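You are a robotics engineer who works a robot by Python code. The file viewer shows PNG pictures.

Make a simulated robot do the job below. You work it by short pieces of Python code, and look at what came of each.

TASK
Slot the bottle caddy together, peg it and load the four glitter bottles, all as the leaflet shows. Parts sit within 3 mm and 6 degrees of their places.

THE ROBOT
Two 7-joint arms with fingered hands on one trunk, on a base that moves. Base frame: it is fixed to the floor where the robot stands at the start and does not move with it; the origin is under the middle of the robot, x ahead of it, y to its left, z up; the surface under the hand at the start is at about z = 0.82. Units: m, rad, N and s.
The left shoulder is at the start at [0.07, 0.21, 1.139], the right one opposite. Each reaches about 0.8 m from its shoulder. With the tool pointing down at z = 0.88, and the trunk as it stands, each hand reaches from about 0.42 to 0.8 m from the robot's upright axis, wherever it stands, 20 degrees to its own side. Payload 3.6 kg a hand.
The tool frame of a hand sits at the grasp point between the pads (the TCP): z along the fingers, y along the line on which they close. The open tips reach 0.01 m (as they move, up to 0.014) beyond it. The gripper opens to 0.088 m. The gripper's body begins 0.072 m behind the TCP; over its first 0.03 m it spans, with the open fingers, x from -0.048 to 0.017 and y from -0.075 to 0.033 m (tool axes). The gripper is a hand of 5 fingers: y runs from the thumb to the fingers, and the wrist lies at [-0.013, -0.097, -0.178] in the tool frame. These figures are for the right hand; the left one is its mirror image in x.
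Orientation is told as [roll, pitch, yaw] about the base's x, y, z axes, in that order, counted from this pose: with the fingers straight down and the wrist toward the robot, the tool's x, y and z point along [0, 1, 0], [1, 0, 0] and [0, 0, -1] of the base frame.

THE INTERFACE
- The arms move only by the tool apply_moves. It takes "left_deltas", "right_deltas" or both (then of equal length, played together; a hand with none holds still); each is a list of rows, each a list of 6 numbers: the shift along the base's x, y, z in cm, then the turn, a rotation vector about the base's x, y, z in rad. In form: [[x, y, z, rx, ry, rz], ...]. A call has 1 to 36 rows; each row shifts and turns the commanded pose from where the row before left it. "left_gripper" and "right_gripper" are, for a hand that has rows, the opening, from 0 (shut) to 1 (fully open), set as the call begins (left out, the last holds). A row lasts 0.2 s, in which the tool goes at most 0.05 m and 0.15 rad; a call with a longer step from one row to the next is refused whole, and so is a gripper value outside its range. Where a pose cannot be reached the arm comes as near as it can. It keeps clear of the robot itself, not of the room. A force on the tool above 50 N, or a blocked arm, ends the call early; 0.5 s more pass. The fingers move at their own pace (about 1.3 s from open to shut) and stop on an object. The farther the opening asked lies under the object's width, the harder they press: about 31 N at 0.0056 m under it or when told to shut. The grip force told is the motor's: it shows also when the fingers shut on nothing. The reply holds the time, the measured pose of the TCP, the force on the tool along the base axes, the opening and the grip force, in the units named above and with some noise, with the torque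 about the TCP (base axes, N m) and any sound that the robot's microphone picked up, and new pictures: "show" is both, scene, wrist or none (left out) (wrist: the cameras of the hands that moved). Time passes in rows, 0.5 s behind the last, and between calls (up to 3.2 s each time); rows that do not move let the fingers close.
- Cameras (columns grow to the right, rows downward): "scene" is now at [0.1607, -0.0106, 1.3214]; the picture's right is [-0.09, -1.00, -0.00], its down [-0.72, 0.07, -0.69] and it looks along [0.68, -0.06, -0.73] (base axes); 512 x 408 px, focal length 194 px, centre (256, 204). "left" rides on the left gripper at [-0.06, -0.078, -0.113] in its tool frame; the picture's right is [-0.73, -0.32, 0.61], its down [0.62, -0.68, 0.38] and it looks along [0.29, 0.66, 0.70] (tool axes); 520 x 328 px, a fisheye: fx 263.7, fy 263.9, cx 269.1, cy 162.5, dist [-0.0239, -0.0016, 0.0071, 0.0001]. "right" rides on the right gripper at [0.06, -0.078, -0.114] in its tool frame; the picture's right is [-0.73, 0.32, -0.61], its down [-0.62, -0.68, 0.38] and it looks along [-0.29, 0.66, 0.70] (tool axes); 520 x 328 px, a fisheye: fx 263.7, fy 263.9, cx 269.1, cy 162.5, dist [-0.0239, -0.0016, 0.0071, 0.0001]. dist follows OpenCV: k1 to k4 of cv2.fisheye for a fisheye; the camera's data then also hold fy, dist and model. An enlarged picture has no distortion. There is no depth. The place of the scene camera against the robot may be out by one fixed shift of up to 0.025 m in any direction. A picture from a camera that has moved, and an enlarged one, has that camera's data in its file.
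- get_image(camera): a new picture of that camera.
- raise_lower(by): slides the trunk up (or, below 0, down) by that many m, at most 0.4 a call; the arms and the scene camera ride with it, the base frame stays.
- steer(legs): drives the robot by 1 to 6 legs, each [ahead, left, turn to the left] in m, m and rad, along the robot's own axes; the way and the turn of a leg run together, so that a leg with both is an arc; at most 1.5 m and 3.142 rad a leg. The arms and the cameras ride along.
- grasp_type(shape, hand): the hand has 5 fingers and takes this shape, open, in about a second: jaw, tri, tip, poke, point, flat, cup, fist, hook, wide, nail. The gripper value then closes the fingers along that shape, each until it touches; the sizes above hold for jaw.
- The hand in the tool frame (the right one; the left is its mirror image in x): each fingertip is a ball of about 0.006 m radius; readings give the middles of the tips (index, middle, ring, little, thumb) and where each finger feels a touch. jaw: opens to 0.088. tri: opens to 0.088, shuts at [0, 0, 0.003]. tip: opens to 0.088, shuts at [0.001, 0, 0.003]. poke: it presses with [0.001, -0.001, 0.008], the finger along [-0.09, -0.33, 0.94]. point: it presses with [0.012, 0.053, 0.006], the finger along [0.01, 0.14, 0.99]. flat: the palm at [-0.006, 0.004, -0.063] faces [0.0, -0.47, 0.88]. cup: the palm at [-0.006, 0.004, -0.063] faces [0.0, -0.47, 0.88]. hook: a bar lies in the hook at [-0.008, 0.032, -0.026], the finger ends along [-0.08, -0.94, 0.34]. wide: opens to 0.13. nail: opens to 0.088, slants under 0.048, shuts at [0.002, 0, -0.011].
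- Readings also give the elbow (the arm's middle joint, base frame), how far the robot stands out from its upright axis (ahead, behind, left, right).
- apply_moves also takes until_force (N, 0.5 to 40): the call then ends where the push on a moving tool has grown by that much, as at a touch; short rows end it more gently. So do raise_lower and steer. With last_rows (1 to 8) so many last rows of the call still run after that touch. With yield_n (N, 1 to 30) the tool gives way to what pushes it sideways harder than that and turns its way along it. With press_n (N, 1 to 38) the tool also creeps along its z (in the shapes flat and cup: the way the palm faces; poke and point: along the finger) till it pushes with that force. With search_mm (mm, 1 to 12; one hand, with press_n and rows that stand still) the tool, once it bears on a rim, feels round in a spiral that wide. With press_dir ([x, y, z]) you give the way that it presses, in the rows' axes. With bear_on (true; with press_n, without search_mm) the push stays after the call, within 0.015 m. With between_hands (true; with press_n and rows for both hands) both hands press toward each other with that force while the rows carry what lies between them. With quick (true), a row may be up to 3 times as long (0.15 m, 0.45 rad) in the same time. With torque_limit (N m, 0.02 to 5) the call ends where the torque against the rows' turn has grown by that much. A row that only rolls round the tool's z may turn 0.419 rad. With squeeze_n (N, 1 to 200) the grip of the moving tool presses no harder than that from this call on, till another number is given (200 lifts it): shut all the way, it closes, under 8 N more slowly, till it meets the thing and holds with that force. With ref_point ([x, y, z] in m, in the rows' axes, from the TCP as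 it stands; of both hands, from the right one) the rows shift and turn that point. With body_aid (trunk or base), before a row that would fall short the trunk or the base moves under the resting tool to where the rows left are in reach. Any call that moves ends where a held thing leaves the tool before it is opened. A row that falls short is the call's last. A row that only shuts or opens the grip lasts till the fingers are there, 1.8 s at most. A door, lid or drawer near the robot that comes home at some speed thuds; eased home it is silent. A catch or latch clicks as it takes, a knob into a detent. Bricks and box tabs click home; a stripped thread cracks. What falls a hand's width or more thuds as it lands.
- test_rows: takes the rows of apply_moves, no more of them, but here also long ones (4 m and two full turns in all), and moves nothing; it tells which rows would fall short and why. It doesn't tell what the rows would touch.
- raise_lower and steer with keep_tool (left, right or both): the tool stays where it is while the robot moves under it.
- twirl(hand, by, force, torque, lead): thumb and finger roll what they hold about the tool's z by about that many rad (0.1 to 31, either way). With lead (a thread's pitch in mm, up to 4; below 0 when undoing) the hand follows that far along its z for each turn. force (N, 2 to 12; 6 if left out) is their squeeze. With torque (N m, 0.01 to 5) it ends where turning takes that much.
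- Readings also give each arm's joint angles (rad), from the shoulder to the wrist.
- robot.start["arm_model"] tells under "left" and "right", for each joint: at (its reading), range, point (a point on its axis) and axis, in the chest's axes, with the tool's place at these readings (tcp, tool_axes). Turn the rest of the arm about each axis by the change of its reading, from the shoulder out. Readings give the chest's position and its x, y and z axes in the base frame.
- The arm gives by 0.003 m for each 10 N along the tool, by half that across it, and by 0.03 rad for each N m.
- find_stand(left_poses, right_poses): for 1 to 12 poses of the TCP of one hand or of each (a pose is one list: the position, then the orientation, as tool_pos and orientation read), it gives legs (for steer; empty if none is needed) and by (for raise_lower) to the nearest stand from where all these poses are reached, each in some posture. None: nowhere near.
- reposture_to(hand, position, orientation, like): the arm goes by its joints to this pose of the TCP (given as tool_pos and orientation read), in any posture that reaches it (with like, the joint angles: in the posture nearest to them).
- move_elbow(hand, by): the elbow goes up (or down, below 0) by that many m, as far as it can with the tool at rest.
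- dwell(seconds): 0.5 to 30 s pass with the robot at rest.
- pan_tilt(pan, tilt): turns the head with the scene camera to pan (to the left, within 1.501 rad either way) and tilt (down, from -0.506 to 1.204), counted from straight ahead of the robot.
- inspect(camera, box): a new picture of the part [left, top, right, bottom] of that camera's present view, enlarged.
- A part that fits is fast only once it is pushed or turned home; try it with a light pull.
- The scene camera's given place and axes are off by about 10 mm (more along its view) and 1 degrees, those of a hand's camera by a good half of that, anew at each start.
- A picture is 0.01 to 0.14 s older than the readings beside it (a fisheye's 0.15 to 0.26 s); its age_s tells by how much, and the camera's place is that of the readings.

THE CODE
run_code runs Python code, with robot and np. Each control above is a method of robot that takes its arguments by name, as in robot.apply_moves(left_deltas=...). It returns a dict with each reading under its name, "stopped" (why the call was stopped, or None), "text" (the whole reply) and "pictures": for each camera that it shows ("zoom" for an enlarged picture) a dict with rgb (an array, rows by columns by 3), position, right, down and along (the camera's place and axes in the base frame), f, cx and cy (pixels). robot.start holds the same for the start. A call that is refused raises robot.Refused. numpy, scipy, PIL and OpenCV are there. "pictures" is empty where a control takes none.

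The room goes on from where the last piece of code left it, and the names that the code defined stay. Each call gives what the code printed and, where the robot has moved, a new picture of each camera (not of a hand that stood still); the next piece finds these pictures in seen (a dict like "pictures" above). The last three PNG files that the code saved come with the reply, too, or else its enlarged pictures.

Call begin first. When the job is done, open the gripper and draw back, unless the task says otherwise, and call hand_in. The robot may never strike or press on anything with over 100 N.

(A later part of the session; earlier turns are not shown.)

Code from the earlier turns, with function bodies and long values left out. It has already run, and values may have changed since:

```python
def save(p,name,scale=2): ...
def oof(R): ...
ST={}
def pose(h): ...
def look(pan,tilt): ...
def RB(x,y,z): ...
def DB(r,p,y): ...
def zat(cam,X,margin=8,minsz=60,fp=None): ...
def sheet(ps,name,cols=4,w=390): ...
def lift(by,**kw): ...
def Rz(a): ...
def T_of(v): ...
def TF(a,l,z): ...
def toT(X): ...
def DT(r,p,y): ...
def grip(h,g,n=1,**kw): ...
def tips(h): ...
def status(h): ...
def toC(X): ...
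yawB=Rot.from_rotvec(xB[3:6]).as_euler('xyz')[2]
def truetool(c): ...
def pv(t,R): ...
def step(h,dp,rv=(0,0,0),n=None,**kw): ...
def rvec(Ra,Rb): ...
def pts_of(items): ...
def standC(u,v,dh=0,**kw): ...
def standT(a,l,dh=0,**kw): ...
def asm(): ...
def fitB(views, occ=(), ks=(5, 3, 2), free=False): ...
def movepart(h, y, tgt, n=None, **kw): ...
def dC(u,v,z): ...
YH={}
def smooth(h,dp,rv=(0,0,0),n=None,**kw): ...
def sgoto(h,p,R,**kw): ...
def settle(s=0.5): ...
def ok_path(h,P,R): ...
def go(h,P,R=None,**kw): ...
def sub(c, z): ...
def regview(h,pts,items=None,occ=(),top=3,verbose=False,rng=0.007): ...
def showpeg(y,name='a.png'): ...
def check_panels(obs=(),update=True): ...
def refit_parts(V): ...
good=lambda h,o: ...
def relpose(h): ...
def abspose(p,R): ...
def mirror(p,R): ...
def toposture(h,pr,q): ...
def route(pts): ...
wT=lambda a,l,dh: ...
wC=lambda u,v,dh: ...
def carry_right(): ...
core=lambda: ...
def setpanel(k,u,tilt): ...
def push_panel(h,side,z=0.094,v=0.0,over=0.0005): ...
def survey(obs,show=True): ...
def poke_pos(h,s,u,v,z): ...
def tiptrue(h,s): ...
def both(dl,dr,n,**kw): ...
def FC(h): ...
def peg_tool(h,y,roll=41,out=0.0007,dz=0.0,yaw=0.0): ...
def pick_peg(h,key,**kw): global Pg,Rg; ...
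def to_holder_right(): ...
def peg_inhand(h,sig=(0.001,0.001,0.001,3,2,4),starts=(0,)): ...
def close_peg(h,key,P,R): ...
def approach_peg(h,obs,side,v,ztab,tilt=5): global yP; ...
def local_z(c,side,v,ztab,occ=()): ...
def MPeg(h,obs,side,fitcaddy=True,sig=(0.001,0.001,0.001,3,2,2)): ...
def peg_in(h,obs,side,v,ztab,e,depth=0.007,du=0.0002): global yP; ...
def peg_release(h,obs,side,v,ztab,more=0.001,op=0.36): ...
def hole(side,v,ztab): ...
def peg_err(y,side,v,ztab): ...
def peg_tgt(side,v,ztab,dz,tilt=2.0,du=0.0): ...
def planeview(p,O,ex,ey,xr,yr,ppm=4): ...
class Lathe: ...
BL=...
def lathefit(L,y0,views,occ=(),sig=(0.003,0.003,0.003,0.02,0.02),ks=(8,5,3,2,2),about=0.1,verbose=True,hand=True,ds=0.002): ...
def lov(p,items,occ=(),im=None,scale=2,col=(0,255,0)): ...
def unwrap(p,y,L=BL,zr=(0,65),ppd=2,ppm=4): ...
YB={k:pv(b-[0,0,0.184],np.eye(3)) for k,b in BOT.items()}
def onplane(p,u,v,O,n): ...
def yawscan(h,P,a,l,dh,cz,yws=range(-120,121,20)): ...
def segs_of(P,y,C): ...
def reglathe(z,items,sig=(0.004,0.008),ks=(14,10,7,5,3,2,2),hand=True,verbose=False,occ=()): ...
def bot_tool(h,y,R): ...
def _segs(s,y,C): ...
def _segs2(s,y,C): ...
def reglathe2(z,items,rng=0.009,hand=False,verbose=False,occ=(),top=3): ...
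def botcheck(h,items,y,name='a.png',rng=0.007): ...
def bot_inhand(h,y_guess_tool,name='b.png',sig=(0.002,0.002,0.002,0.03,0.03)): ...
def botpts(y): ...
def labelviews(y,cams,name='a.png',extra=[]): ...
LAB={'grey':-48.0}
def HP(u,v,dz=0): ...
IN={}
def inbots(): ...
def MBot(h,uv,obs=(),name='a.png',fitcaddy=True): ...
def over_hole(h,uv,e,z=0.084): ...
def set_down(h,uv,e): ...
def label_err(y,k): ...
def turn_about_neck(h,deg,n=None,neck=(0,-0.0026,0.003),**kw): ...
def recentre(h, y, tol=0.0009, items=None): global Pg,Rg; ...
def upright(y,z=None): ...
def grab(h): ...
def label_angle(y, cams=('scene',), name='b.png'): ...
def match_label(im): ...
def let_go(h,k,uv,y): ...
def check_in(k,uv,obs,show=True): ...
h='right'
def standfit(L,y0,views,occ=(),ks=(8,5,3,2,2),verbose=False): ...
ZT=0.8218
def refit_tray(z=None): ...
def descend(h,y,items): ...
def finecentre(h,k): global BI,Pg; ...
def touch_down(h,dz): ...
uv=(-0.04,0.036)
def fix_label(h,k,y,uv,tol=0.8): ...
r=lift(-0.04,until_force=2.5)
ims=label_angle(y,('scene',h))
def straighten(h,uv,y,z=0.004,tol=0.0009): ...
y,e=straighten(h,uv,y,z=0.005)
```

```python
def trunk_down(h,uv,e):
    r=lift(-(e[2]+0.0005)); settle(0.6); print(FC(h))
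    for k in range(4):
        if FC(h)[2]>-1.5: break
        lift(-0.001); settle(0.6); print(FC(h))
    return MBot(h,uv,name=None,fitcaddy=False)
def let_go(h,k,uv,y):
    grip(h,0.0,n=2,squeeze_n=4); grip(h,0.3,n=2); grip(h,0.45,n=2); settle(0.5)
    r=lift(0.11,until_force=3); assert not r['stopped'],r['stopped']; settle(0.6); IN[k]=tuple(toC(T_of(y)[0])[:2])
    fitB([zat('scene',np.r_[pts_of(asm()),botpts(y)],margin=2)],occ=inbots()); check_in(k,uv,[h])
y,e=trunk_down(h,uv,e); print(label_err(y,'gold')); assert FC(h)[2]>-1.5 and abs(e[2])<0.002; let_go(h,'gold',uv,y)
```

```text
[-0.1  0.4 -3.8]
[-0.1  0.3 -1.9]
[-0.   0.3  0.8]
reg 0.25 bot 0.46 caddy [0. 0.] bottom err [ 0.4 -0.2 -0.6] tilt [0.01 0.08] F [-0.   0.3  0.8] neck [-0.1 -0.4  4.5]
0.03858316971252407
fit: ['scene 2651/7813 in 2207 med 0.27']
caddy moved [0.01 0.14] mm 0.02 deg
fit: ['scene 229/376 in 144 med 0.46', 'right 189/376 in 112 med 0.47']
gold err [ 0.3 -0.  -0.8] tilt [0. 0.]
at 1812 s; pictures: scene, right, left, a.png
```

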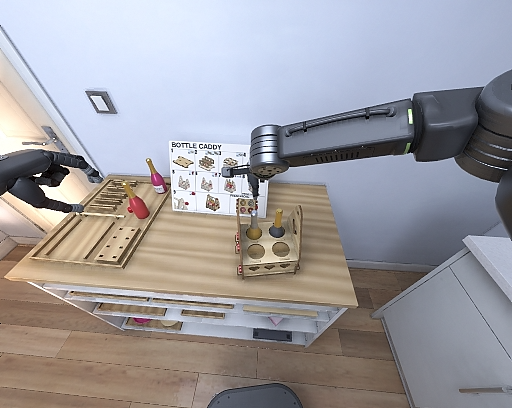

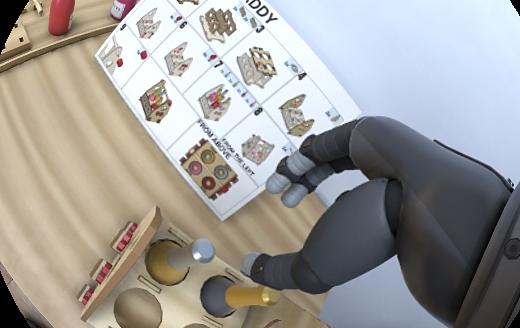

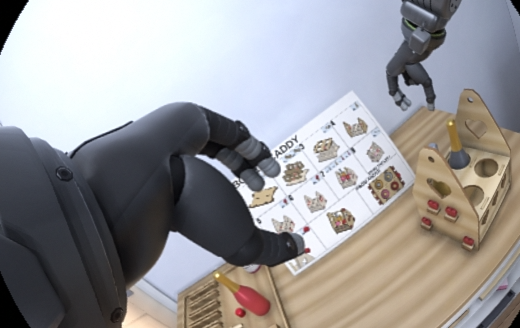

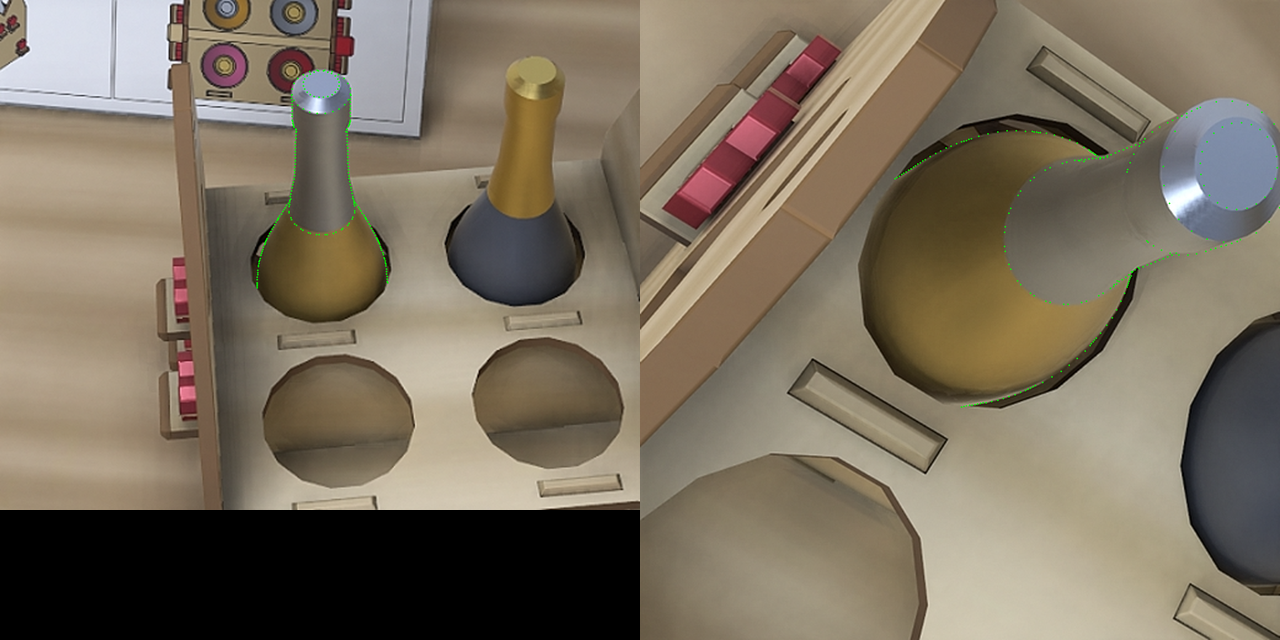

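```python
route([wC(-0.14,-0.78,0)]); cz=ST['chest position'][2]; print(cz)
go('right',RB(0.45,-0.24,cz-0.05),DB(10,-25,20)); go('left',RB(0.55,0.2,cz-0.10),DB(0,0,-45)); grip('left',0.5,n=2)
route([wT(-0.66,-0.32,-10)]); standT(-0.47,-0.30,-10); lift(1.235-ST['chest position'][2]); look(0.35,0.65); settle(0.5)
z3=refit_tray(); BI=[(BL,y) for y in YB.values()]
h='left'; y=YB['red']; Rg=DT(0,0,-75); Pg=bot_tool(h,y,Rg)-Rg@[0,-0.0015,0]; print(ok_path(h,Pg,Rg)[1][:100])
go(h,Pg+[0,0,0.07],Rg); P,R=botcheck(h,BI,y,rng=0.009)
t=robot.test_rows(left_deltas=[[0,0,-7,0,0,0]]+[[0,0,0,0,0,np.radians(10)]]*14)['text']; print(t[:200])
sheet([lov(z3,BI),lov(botcheck.c,BI)],'a.png',2,800)
```

```text
1.3126
right at [ 0.4171 -0.7186  1.2622] [  9.9 -25.1  39.9] err mm [-0.8 -1.4 -0.4] deg 0.35 F [0.4, -0.1, 0.9] q [2.21, 1.606, -1.932, 2.375, 1.368, -0.738, 0.613]
left at [ 0.3602 -0.2691  1.2119] [ -0.   -0.1 -24.7] err mm [ 0.6  0.7 -0.7] deg 0.1 F [0.0, -0.2, 0.4] q [2.068, 0.972, -1.981, 1.747, 1.897, -0.887, -0.094]
base [ 0.167  -0.1737 -0.015 ] asked [ 0.1686 -0.1693 -0.0148]
fit: ['scene 328/380 in 250 med 0.39']
pink [ 303.4 -187.7  821.8]
fit: ['scene 358/380 in 271 med 0.44']
red [ 139.4 -176.9  821.8]
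every row is in reach
left fingertips at the last pose, as now bent (base frame): [[0.753, 0.017, 0.
left at [0.7491 0.0452 1.0576] [  0.2   0.1 -65.6] err mm [ 0.5 -1.2  0.8] deg 0.31 F [0.3, -0.4, 0.2] q [1.749, 0.909, -1.84, 1.447, 2.133, -0.955, -0.784]
med 0.37 n 245 true-read [-0.7  0.4 -2.9] err(tool xy, z) [-0.3  0.8 67.9] [ 0.58  0.29 -1.29]
every row is in reach
left fingertips at the last pose, as now bent (base frame): [[0.764, 0.071, 0.984], [0.75, 0.075, 0.983], [0.727, 0.046, 1.034], [0.718, 0.048, 1.039], [0.741, 0.019, 0.984]]
at 1831 s; pictures: scene, right, left, a.png
```

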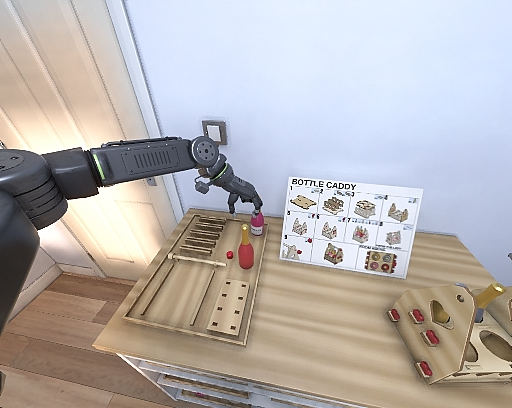

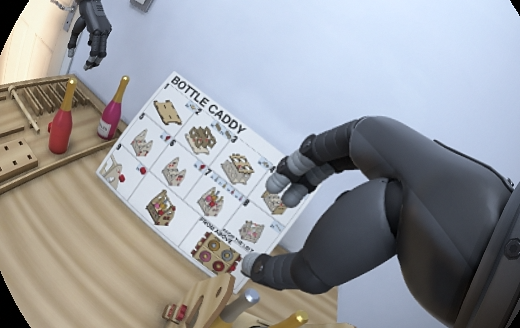

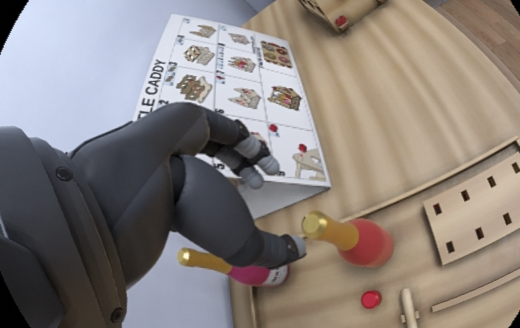

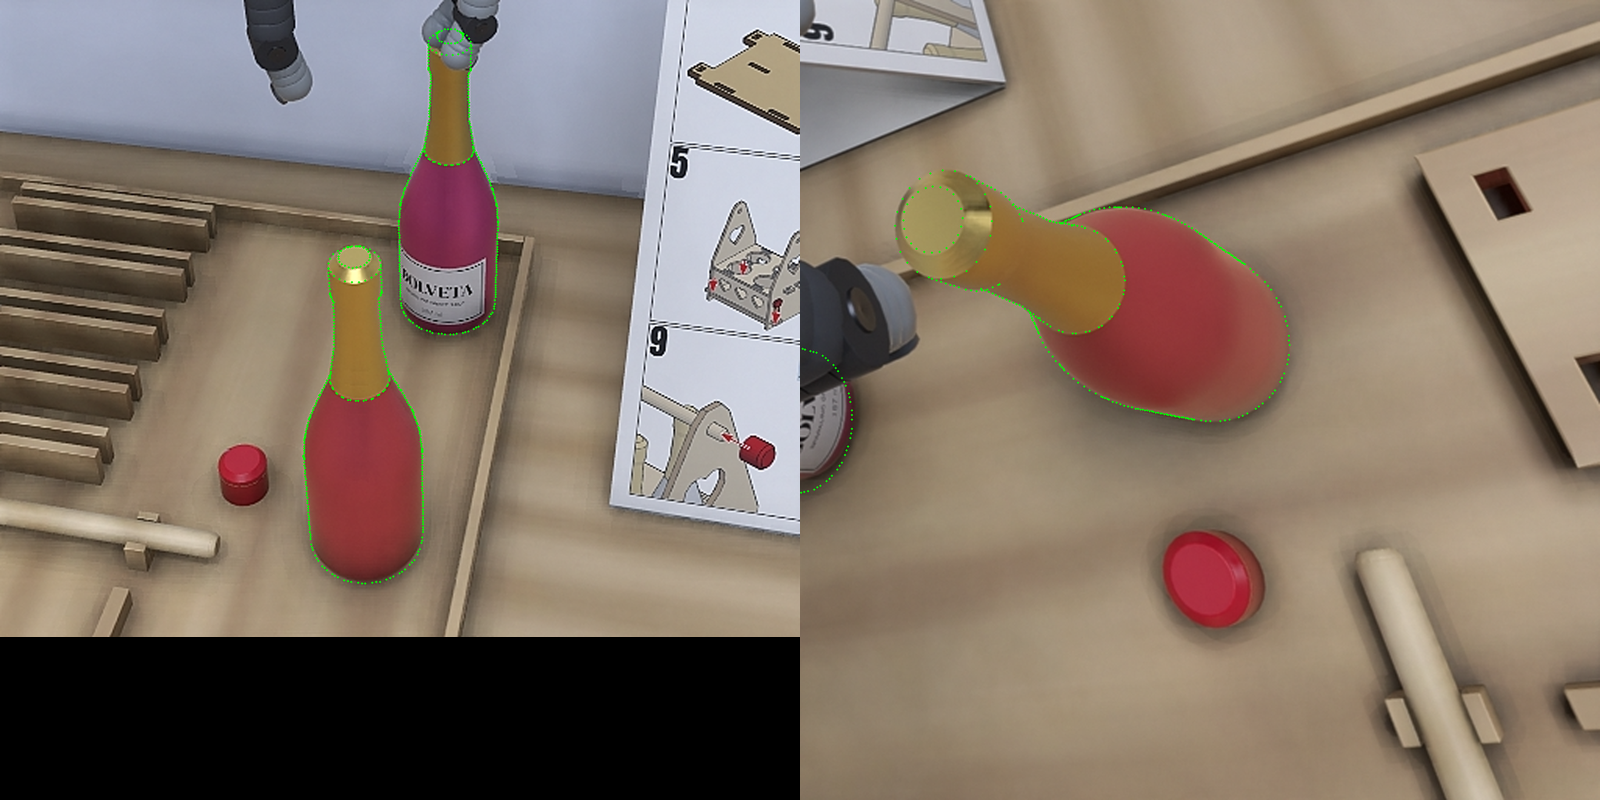

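```python
P,R=descend(h,y,BI); y=finecentre(h,'red'); grab(h)
r=smooth(h,[0,0,0.012],n=6); settle(0.8); status(h); yy=bot_inhand(h,YH[h])
```

```text
med 0.41 n 242 true-read [-0.6  0.3 -3. ] err(tool xy, z) [-0.2  0.8 67.8] [ 0.59  0.3  -0.22]
med 0.36 n 254 true-read [-1.7 -0.1 -0.5] err(tool xy, z) [-0.7 -0.8 42.8] [-0.55 -0.29  0.5 ]
med 0.47 n 268 true-read [-1.3 -0.1 -1.3] err(tool xy, z) [ 0.6  0.1 20.1] [-0.41  0.02  0.31]
med 0.38 n 268 true-read [-3.2  1.   0.6] err(tool xy, z) [-1.  -0.6  0.6] [-0.72 -0.58  0.42]
med 0.41 n 270 true-read [-2.7  0.8  0.6] err(tool xy, z) [-0.7 -0.8  0.5] [-0.91 -0.92  0.44]
med 0.41 n 266 true-read [-2.   1.3 -0.2] err(tool xy, z) [0.5 0.2 1. ] [-0.79 -0.73  0.42]
left pos [0.7512 0.0451 0.988 ] ori [ -0.1  -0.8 -65.7] F [-0.04, -0.06, 0.28] T [-0.01, 0.01, -0.02] gap 0.0422 grip 0.1 touch None
fit: ['left 309/380 in 202 med 0.48']
red [ 139.5 -177.   821.8] err [0.4 0.1 1. ]
left pos [0.751  0.0456 0.9867] ori [ -0.1  -0.8 -65.7] F [-0.51, -0.02, -0.12] T [0.02, 0.02, -0.01] gap 0.014 grip 11.9 touch [[-0.0068, 0.0096, 0.0027], [0.0052, 0.0075, 0.003], None, None, [-0.0018, -0.0098, 0.0022]]
left pos [0.7525 0.0451 0.9993] ori [ -0.1  -0.8 -65.7] F [0.12, 0.09, -3.45] T [0.01, -0.04, 0.0] gap 0.0118 grip 12.0 touch [[-0.0065, 0.0088, 0.0033], [0.0053, 0.0068, 0.0028], None, None, [-0.0009, -0.0102, 0.0032]]
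fit: ['left 290/382 in 195 med 0.48']
neck in tool [-1.8  0.3  2.6] tilt world [0.26 0.14] tilt tool [0.29 0.73]
at 1849 s; pictures: scene, left, a.png, b.png
```

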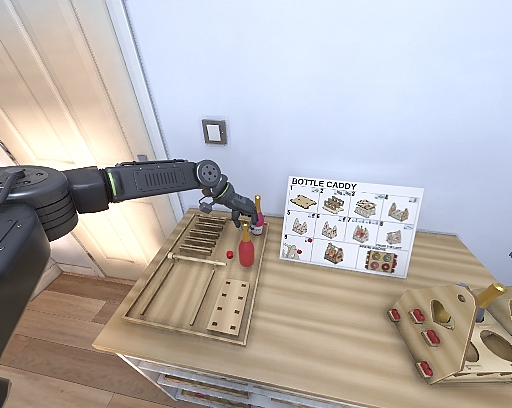

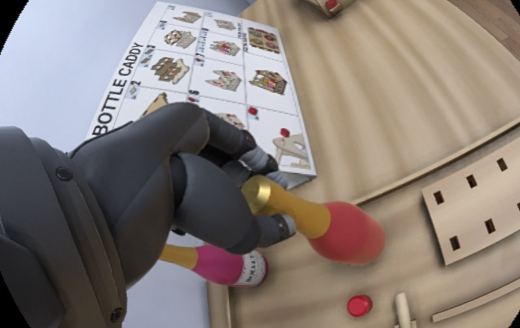

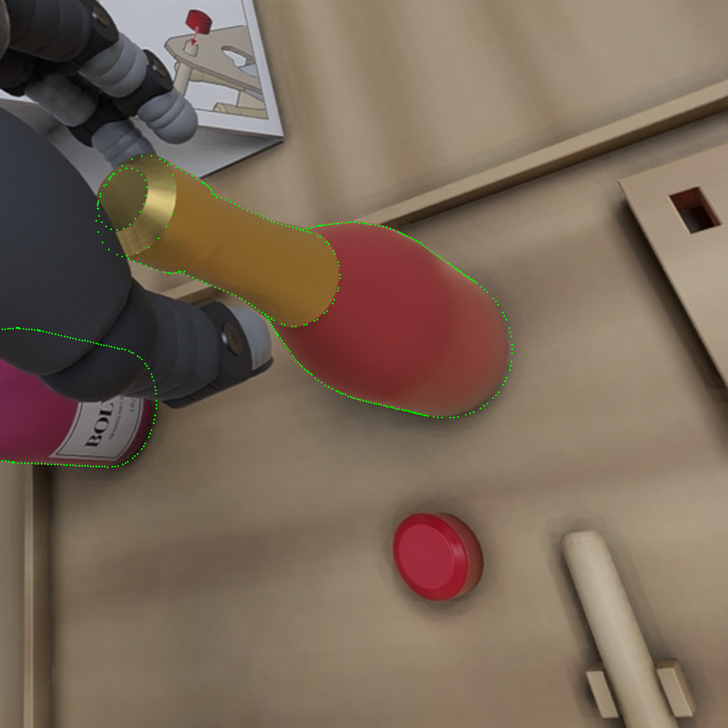

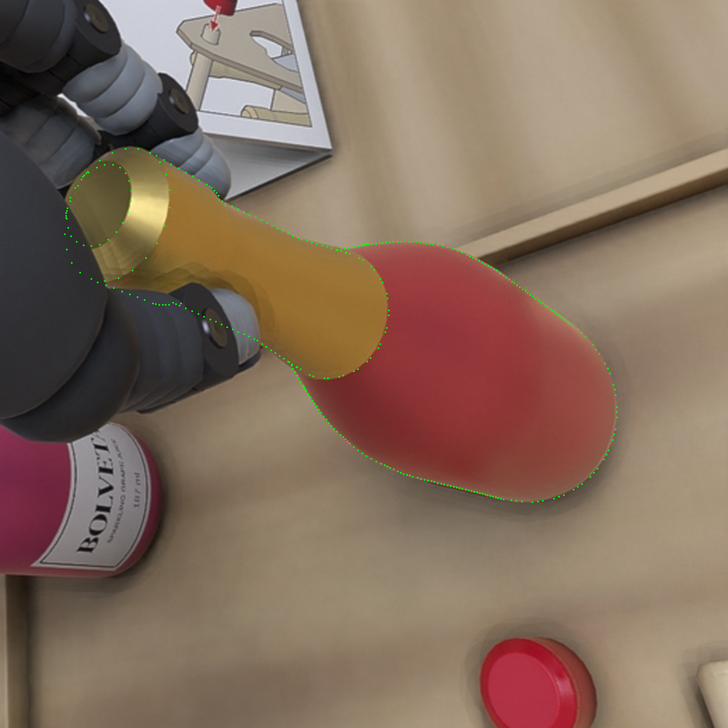

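```python
turn_about_neck(h,125,n=36,neck=(-0.001,0,0.003)); settle(0.6); status(h); print(ST[h+'_joint angles'])
oth=[(BL,w) for k,w in YB.items() if k!='red']
yy=bot_inhand(h,YH[h]); zs=zat('scene',botpts(yy),margin=6); y=lathefit(BL,yy,[zs],occ=oth,hand=False,sig=(0.003,0.003,0.002,0.005,0.005)); print(toT(T_of(y)[0])*1e3,toT(T_of(yy)[0])*1e3,np.degrees(T_of(y)[1][:2,2]))
assert np.degrees(np.linalg.norm(T_of(yy)[1][:2,2]))<3
touch_down(h,min(T_of(y)[0][2]-ZT-0.001,0.012))
YB['red']=upright(y,ZT)
grip(h,0.0,n=2,squeeze_n=4); grip(h,0.3,n=2); grip(h,0.5,n=2); settle(0.5); status(h)
z3=refit_tray(); im=unwrap(zat('scene',botpts(YB['red']),margin=2),YB['red'],ppd=4); save(im,'b.png',1); print(match_label(im))
```

```text
left pos [0.7566 0.0463 0.9986] ori [ 0.4 -0.6 59.4] F [-0.31, 0.02, -3.87] T [-0.02, -0.03, 0.0] gap 0.0117 grip 12.6 touch [[-0.0066, 0.0086, 0.0022], [0.0041, 0.0074, 0.0039], None, None, [-0.002, -0.0098, 0.0031]]
[1.951, 0.459, -2.325, 1.595, 1.335, -1.346, 2.187]
fit: ['left 306/380 in 211 med 0.42']
neck in tool [-3.2 -0.1  3. ] tilt world [0.16 0.52] tilt tool [0.57 1.16]
fit: ['scene 323/380 in 229 med 0.38']
[ 150.1966 -182.4142  830.4272] [ 144.0125 -183.9063  835.1788] [-0.0118  0.9612]
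down after 9 [ 0.9 -0.2  0.2]
left pos [0.7557 0.0452 0.9862] ori [ 0.4 -0.6 59.4] F [0.13, 0.2, -0.06] T [-0.04, 0.0, 0.0] gap 0.0431 grip 0.0 touch None
fit: ['scene 140/380 in 79 med 0.55']
pink [ 310.1 -186.2  821.8]
fit: ['scene 349/380 in 247 med 0.40']
red [ 146.3 -182.1  821.8]
(np.float64(11.0), 0.43)
at 1873 s; pictures: scene, left, b.png
```

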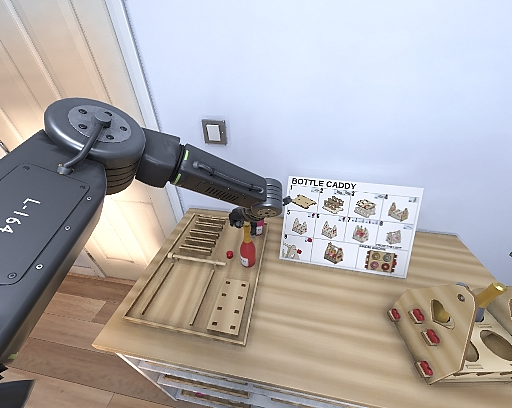

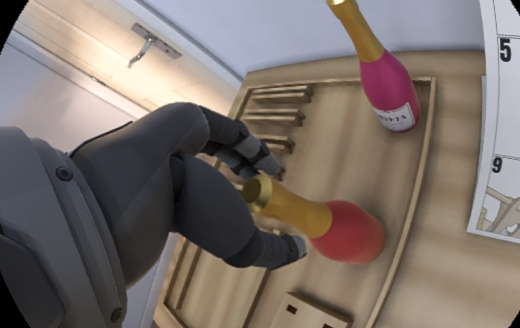

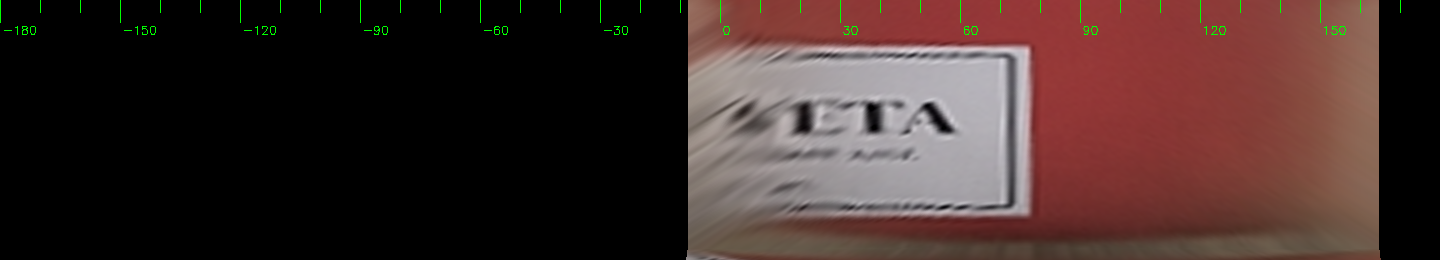

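```python
def turn_about_neck(h,deg,n=None,neck=None,**kw):
    P,R=pose(h); tp=tips(h); c=(tp[0]+tp[1])/4+tp[4]/2+[0,0.0008,0]; ref=R@c; n=n or max(3,int(np.ceil(abs(deg)/3.5)))
    return smooth(h,[0,0,0],[0,0,np.radians(deg)],n=n,ref_point=[float(x) for x in ref],**kw)
LAB['red']=10.0; YB['pink']=pv(TF(0.3034,-0.1877,ZT),np.eye(3))
r=turn_about_neck(h,-115,n=24,until_force=3); print(r['stopped'])
BI=[(BL,w) for w in YB.values()]; Rg=DT(0,0,-65); Pg=bot_tool(h,YB['red'],Rg); P,R=botcheck(h,BI,YB['red']); step(h,Pg-P,rvec(pose(h)[1],Rg),n=3); P,R=botcheck(h,BI,YB['red']); y=finecentre(h,'red')
```

```text
None
med 0.37 n 269 true-read [-1.6 -0.2 -0.3] err(tool xy, z) [ 0.6 -4.1 -1.8] [-0.56 -0.45  0.73]
med 0.53 n 270 true-read [-2.3 -0.2  0.6] err(tool xy, z) [-0.5 -0.5 -0. ] [ 0.33  0.15 -0.11]
fit: ['left 316/380 in 182 med 0.55']
red [ 146.3 -182.1  821.8] err [-0.5 -2.  -0. ]
med 0.36 n 263 true-read [-1.9 -0.8 -0. ] err(tool xy, z) [ 1.1  0.6 -0.7] [-0.09 -0.21  0.22]
fit: ['left 316/380 in 212 med 0.37']
red [ 146.3 -182.1  821.8] err [ 1.   0.6 -0.7]
med 0.45 n 251 true-read [-3.1  1.4  0.5] err(tool xy, z) [-0.8 -0.9  1.9] [ 0.08 -0.18 -0.02]
fit: ['left 304/380 in 197 med 0.47']
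red [ 146.3 -182.1  821.8] err [-0.8 -0.9  1.9]
med 0.47 n 260 true-read [-1.7  0.2  0.2] err(tool xy, z) [-0.1  0.3 -0.4] [ 0.18 -0.09 -0.08]
at 1885 s; pictures: scene, left, a.png
```

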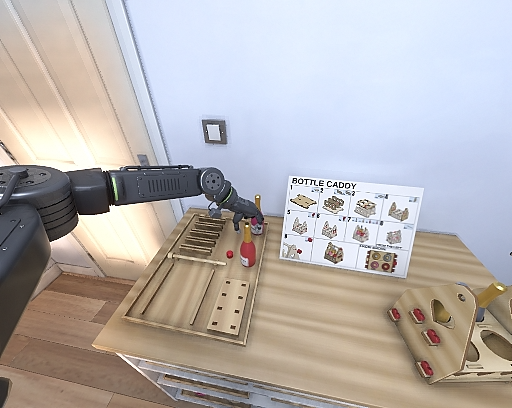

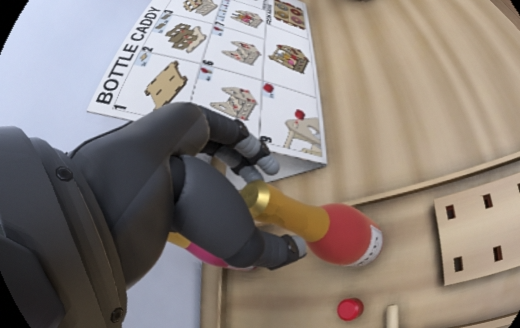

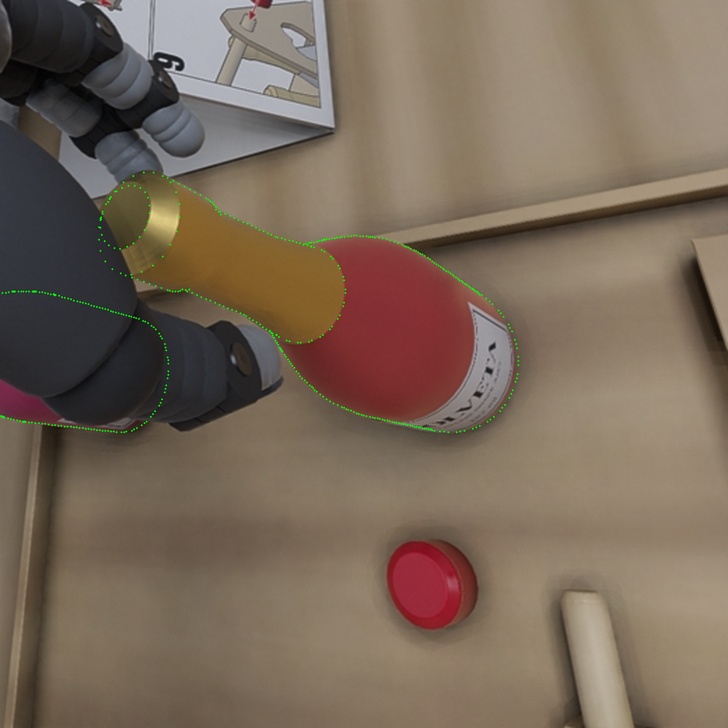

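```python
P,R=truetool(botcheck.c); YH[h]=pv(R.T@(T_of(y)[0]-P),R.T@T_of(y)[1])
grab(h); r=smooth(h,[0,0,0.012],n=6); settle(0.6); status(h); assert FC(h)[2]<-2.5
r=smooth(h,[0,0,0.07],n=10,until_force=4); assert not r['stopped']
lift(0.08); print(ST['chest position'],pose(h)[0]); yy=bot_inhand(h,YH[h],name=None)
Pt,Rt=RB(0.48,0.07,1.16),DB(0,0,-12); assert ok_path(h,Pt,Rt)[0]; sgoto(h,Pt,Rt,n=26); settle(0.6); status(h); yy=bot_inhand(h,YH[h]); del YB['red']
```

```text
left pos [0.7585 0.0415 0.986 ] ori [ -0.1  -0.2 -55.9] F [-0.18, 0.53, -0.27] T [0.0, -0.02, -0.03] gap 0.0107 grip 8.5 touch [[-0.0057, 0.0074, 0.0046], [0.006, 0.007, 0.0031], None, None, [0.0014, -0.0122, 0.0027]]
left pos [0.7586 0.0419 0.9971] ori [ -0.1  -0.2 -56. ] F [0.0, 0.09, -3.3] T [0.0, -0.02, -0.01] gap 0.0102 grip 12.0 touch [[-0.0066, 0.0065, 0.0049], [0.005, 0.0068, 0.0028], None, None, [0.0013, -0.0123, 0.0032]]
[0.1726, -0.1722, 1.3206] [0.7594 0.0405 1.1461]
fit: ['left 274/382 in 190 med 0.38']
neck in tool [ 0.4 -1.8  1.9] tilt world [-0.17  0.31] tilt tool [ 0.06 -0.15]
left err [0.9 0.4 0.6] 0.53 q [2.025, 0.632, -2.005, 2.159, 1.121, -1.098, 1.464]
left pos [ 0.6486 -0.1109  1.1608] ori [  0.3   0.5 -13. ] F [-0.16, -0.16, -3.86] T [0.02, -0.02, -0.01] gap 0.0104 grip 11.7 touch [[-0.0064, 0.007, 0.0044], [0.0055, 0.007, 0.0032], None, None, [0.0001, -0.0118, 0.0031]]
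fit: ['left 287/380 in 182 med 0.48']
neck in tool [-0.8 -3.2 -0.5] tilt world [-0.06 -0.36] tilt tool [ 0.06 -0.46]
at 1903 s; pictures: scene, right, left, b.png
```

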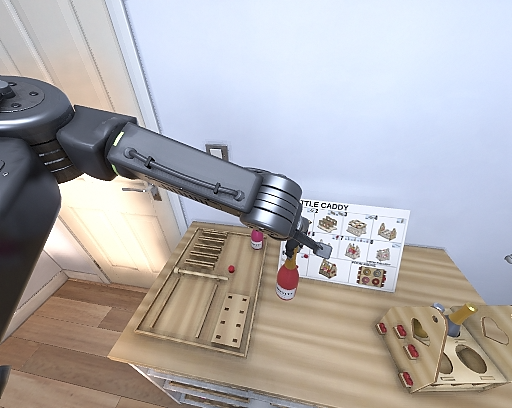

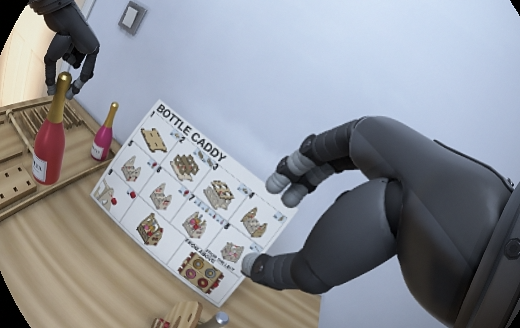

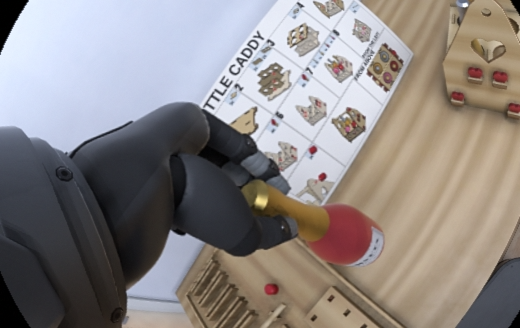

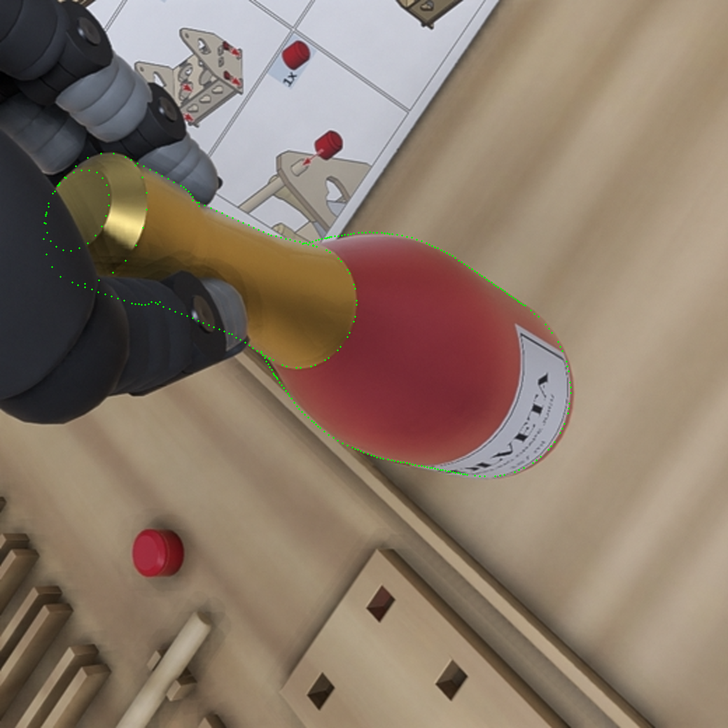

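```python
route([wT(-0.70,-0.34,-6),wC(0.08,-0.78,0)]); print(toC(pose(h)[0]))
standC(0.085,-0.64,0); print(toC(pose(h)[0])); standC(0.09,-0.585,0); print(toC(pose(h)[0])); lift(-0.04); look(0.05,0.8); settle(0.7)
uv=(0.04,-0.036); y,e=MBot(h,uv); y,e=fix_label(h,'red',y,uv); print(np.degrees(oof(pose(h)[1]))-[0,0,np.degrees(yawB)+90])
```

```text
[ 0.0142 -0.2973  1.1617]
edge clearance 0.451
base [ 0.1288 -0.8148  0.353 ] asked [ 0.1246 -0.8137  0.354 ]
[ 0.0219 -0.1613  1.162 ]
edge clearance 0.396
base [ 0.1735 -0.8003  0.35  ] asked [ 0.1779 -0.7993  0.354 ]
[ 0.023  -0.112   1.1612]
reg 0.33 bot 0.54 caddy [-0.1  0.1] bottom err [-17.6 -76.3 117. ] tilt [0.23 0.97] F [ 0.1 -0.1 -3.6] neck [ 0.4 -1.2  2.3]
[(np.float64(5.5), 0.95), (np.float64(3.2), 0.38)] label err -5.9
reg 0.34 bot 0.61 caddy [0. 0.] bottom err [-19.3 -77.7 117. ] tilt [1.13 1.22] F [-0.3  0.2 -3.5] neck [-0.5 -1.6  1.8]
[(np.float64(7.8), 0.88), (np.float64(5.2), 0.56)] label err 2.3
reg 0.33 bot 0.52 caddy [0. 0.] bottom err [-19.7 -77.7 117.6] tilt [1.16 1.54] F [-0.  -0.2 -3.4] neck [-0.3 -1.5  2. ]
[(np.float64(5.8), 0.96), (np.float64(4.2), 0.48)] label err -1.7
reg 0.31 bot 0.57 caddy [0. 0.] bottom err [-20.  -77.3 117.8] tilt [1.22 1.4 ] F [-0.4 -0.2 -3.3] neck [-0.3 -1.5  1.8]
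[ 0.7448  0.3438 -6.7783]
at 1920 s; pictures: scene, right, left, a.png, b.png
```

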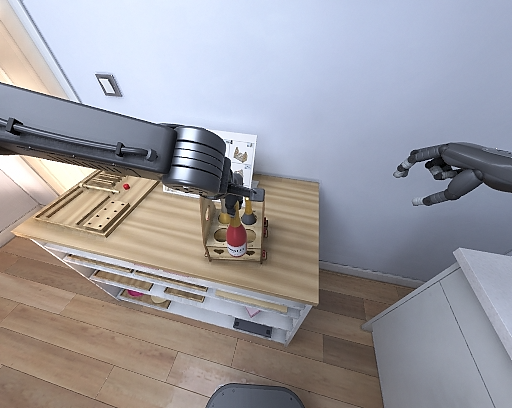

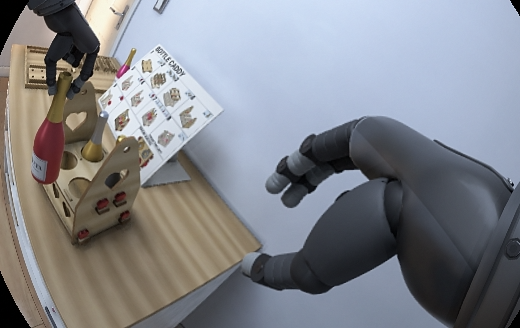

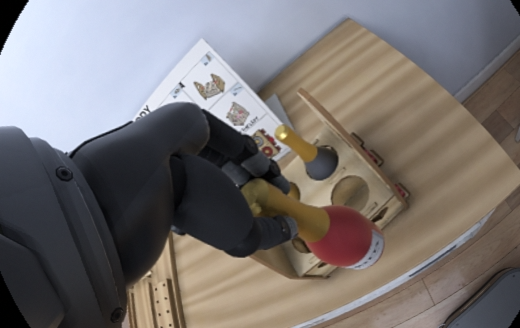

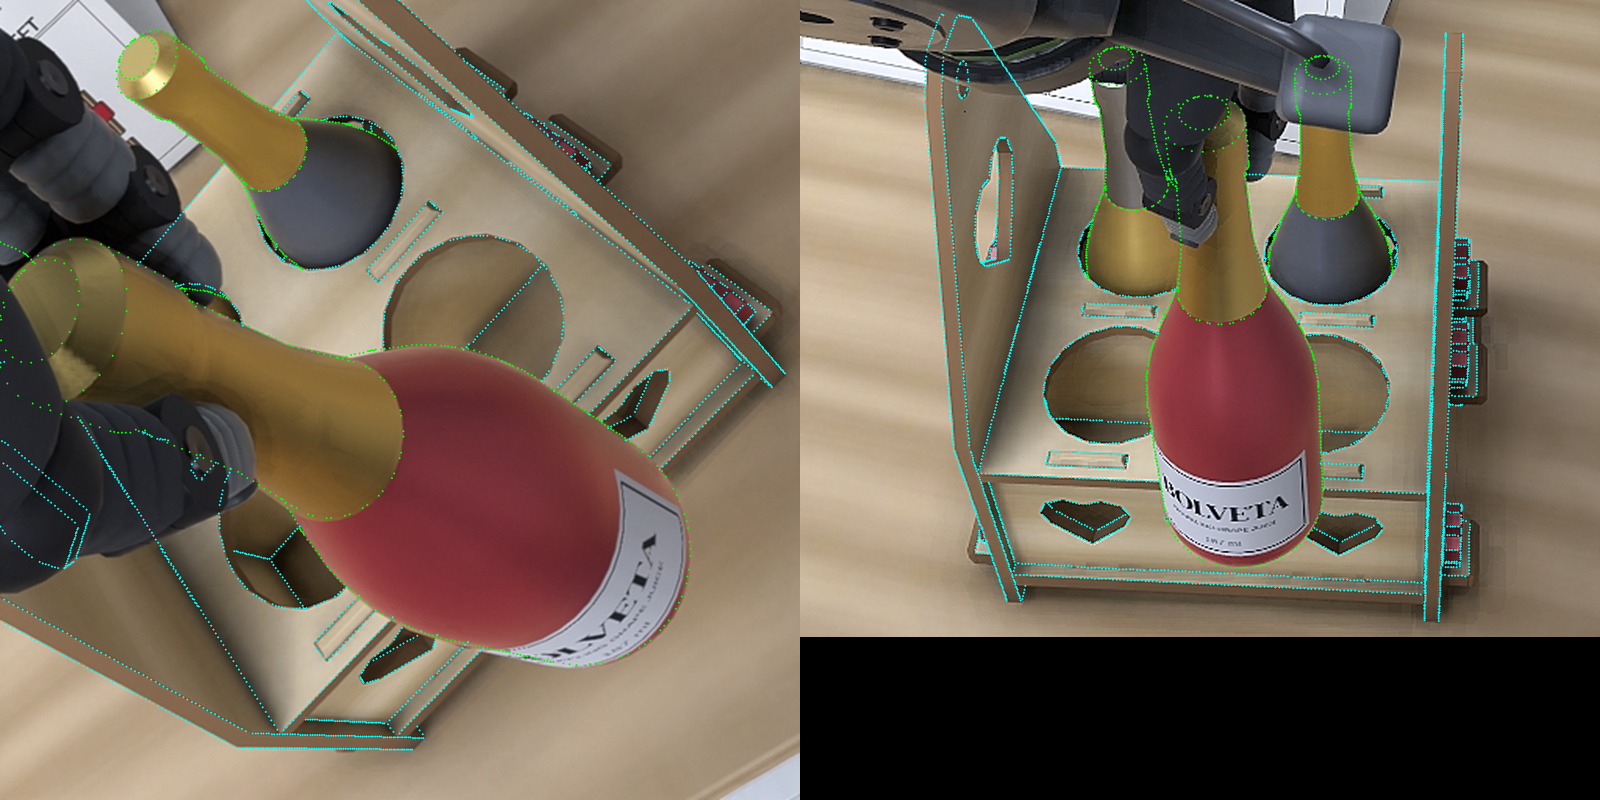

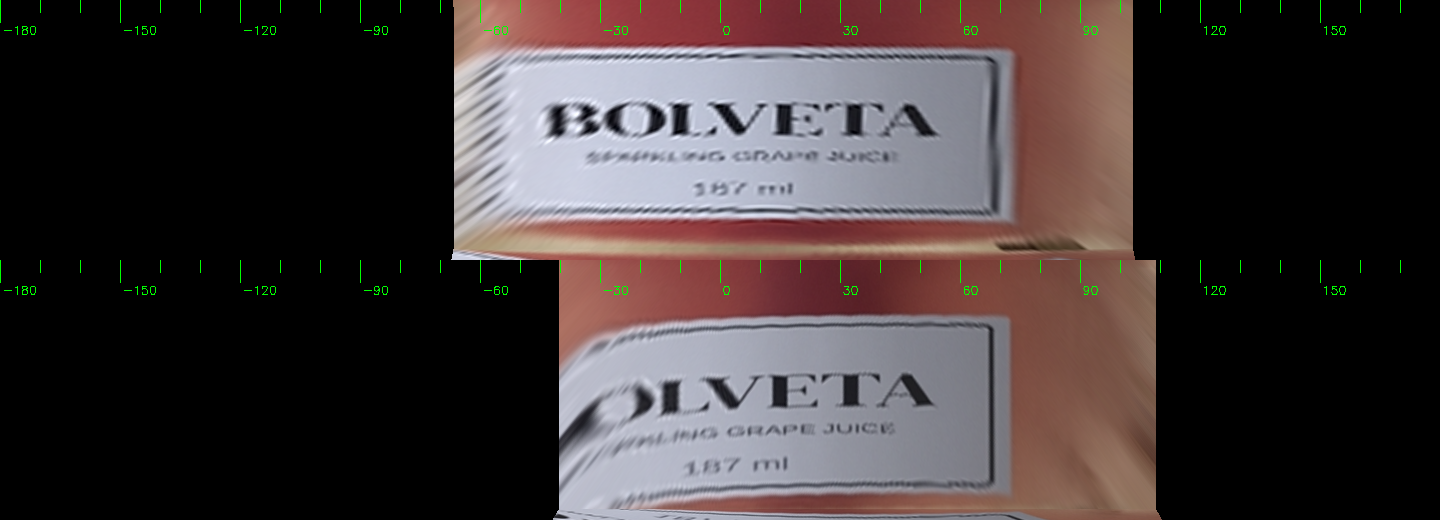

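```python
LAB['red']=5.4
smooth(h,-dC(e[0],e[1],e[2]-0.092),n=14); settle(0.7); y,e=MBot(h,uv,name=None)
y,e=straighten(h,uv,y,z=0.085); y,e=MBot(h,uv); ims=label_angle(y,('scene',h)); print([match_label(i) for i in ims], label_err(y,'red'))
```

```text
reg 0.32 bot 0.67 caddy [-0.  -0.1] bottom err [ 0.7 -0.3 93.9] tilt [1.09 0.43] F [-0.2 -0.2 -3.6] neck [-0.4 -3.8 -0.4]
reg 0.32 bot 0.47 caddy [0. 0.] bottom err [ 0.   1.4 83.6] tilt [-0.14  0.08] F [ 0.5  0.2 -3.8] neck [-0.5 -2.3  1.7]
reg 0.32 bot 0.52 caddy [0. 0.] bottom err [-0.4 -0.5 85. ] tilt [0.3 0.2] F [-0.1  0.2 -3.4] neck [-0.8 -2.   1.6]
reg 0.32 bot 0.55 caddy [-0.  0.] bottom err [-0.3 -0.6 85.2] tilt [0.3  0.17] F [-0.1  0.2 -3.4] neck [-0.8 -2.1  1.5]
[(np.float64(7.5), 0.9), (np.float64(5.0), 0.6)] -0.6408272338077268
at 1927 s; pictures: scene, left, a.png, b.png
```

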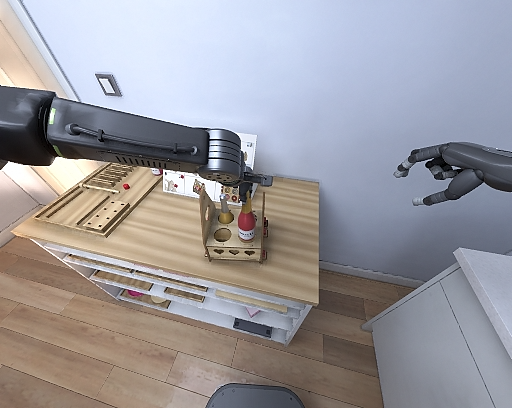

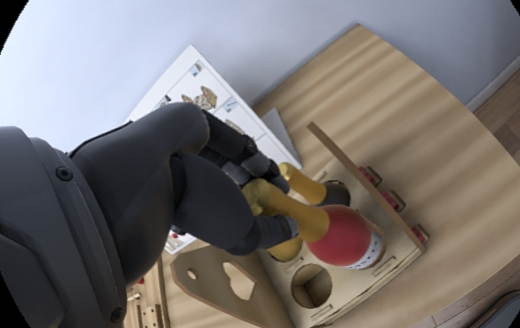

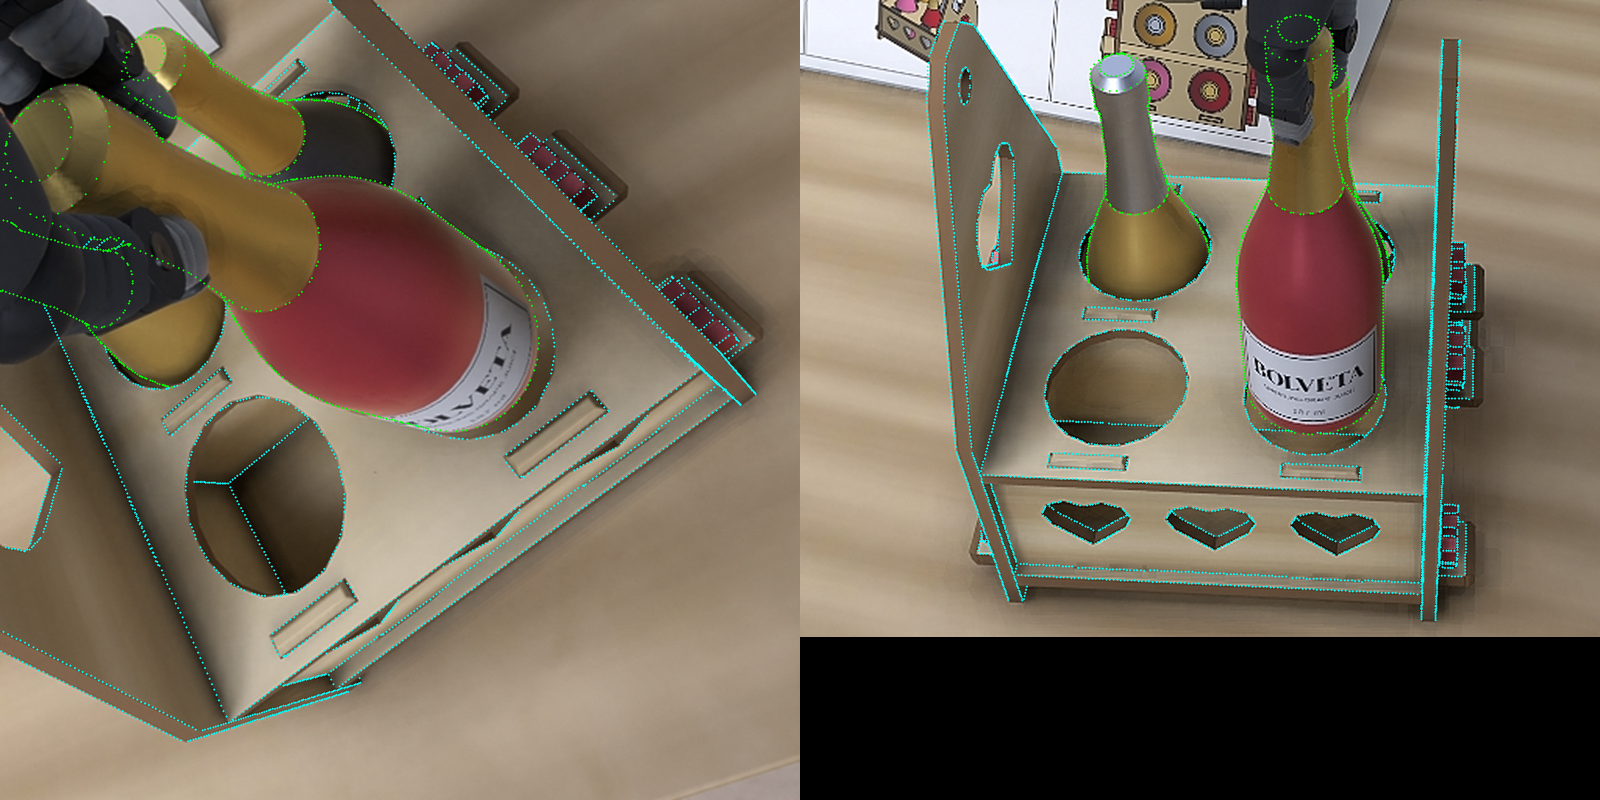

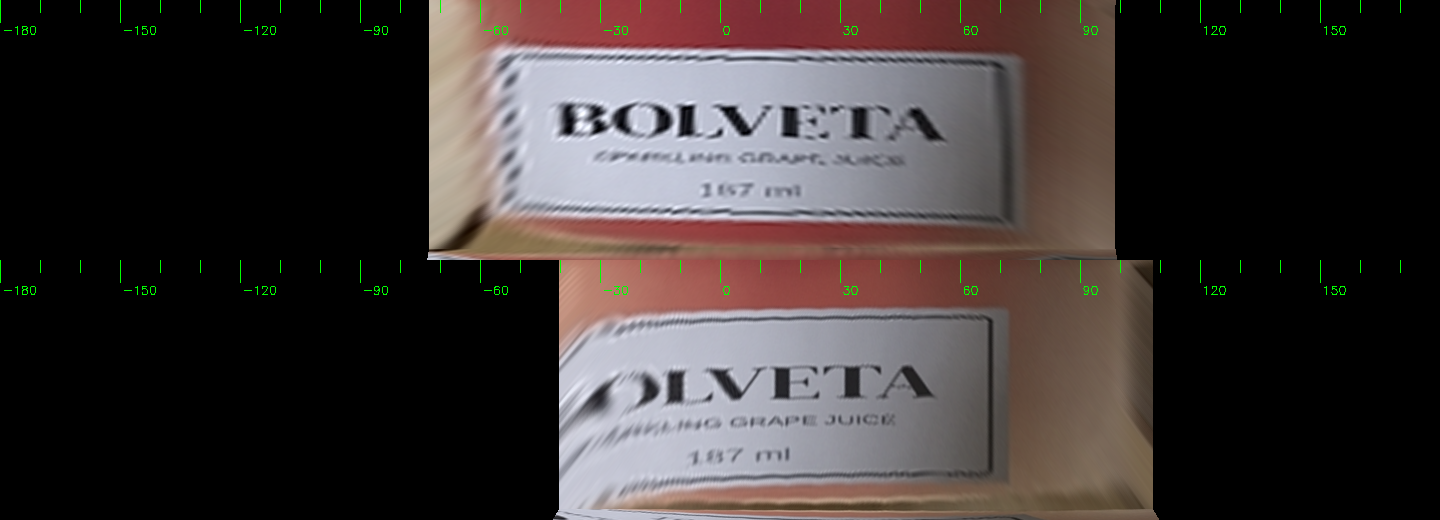

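```python
r=lift(-0.04,until_force=2.5); assert not r['stopped']; settle(0.6); y,e=MBot(h,uv,name=None)
r=lift(-(e[2]-0.006),until_force=2.5); assert not r['stopped']; settle(0.6); y,e=MBot(h,uv,obs=['right'])
```

```text
reg 0.32 bot 0.41 caddy [0.  0.1] bottom err [-0.2 -1.6 43.8] tilt [0.1  0.88] F [-0.1  0.2 -3.6] neck [ 0.  -1.5  2.3]
reg 0.35 bot 0.48 caddy [0.1 0. ] bottom err [-0.3 -0.1  6.7] tilt [0.18 0.09] F [ 0.1  0.1 -3.5] neck [-0.4 -2.1  1.9]
at 1935 s; pictures: scene, right, left, a.png
```

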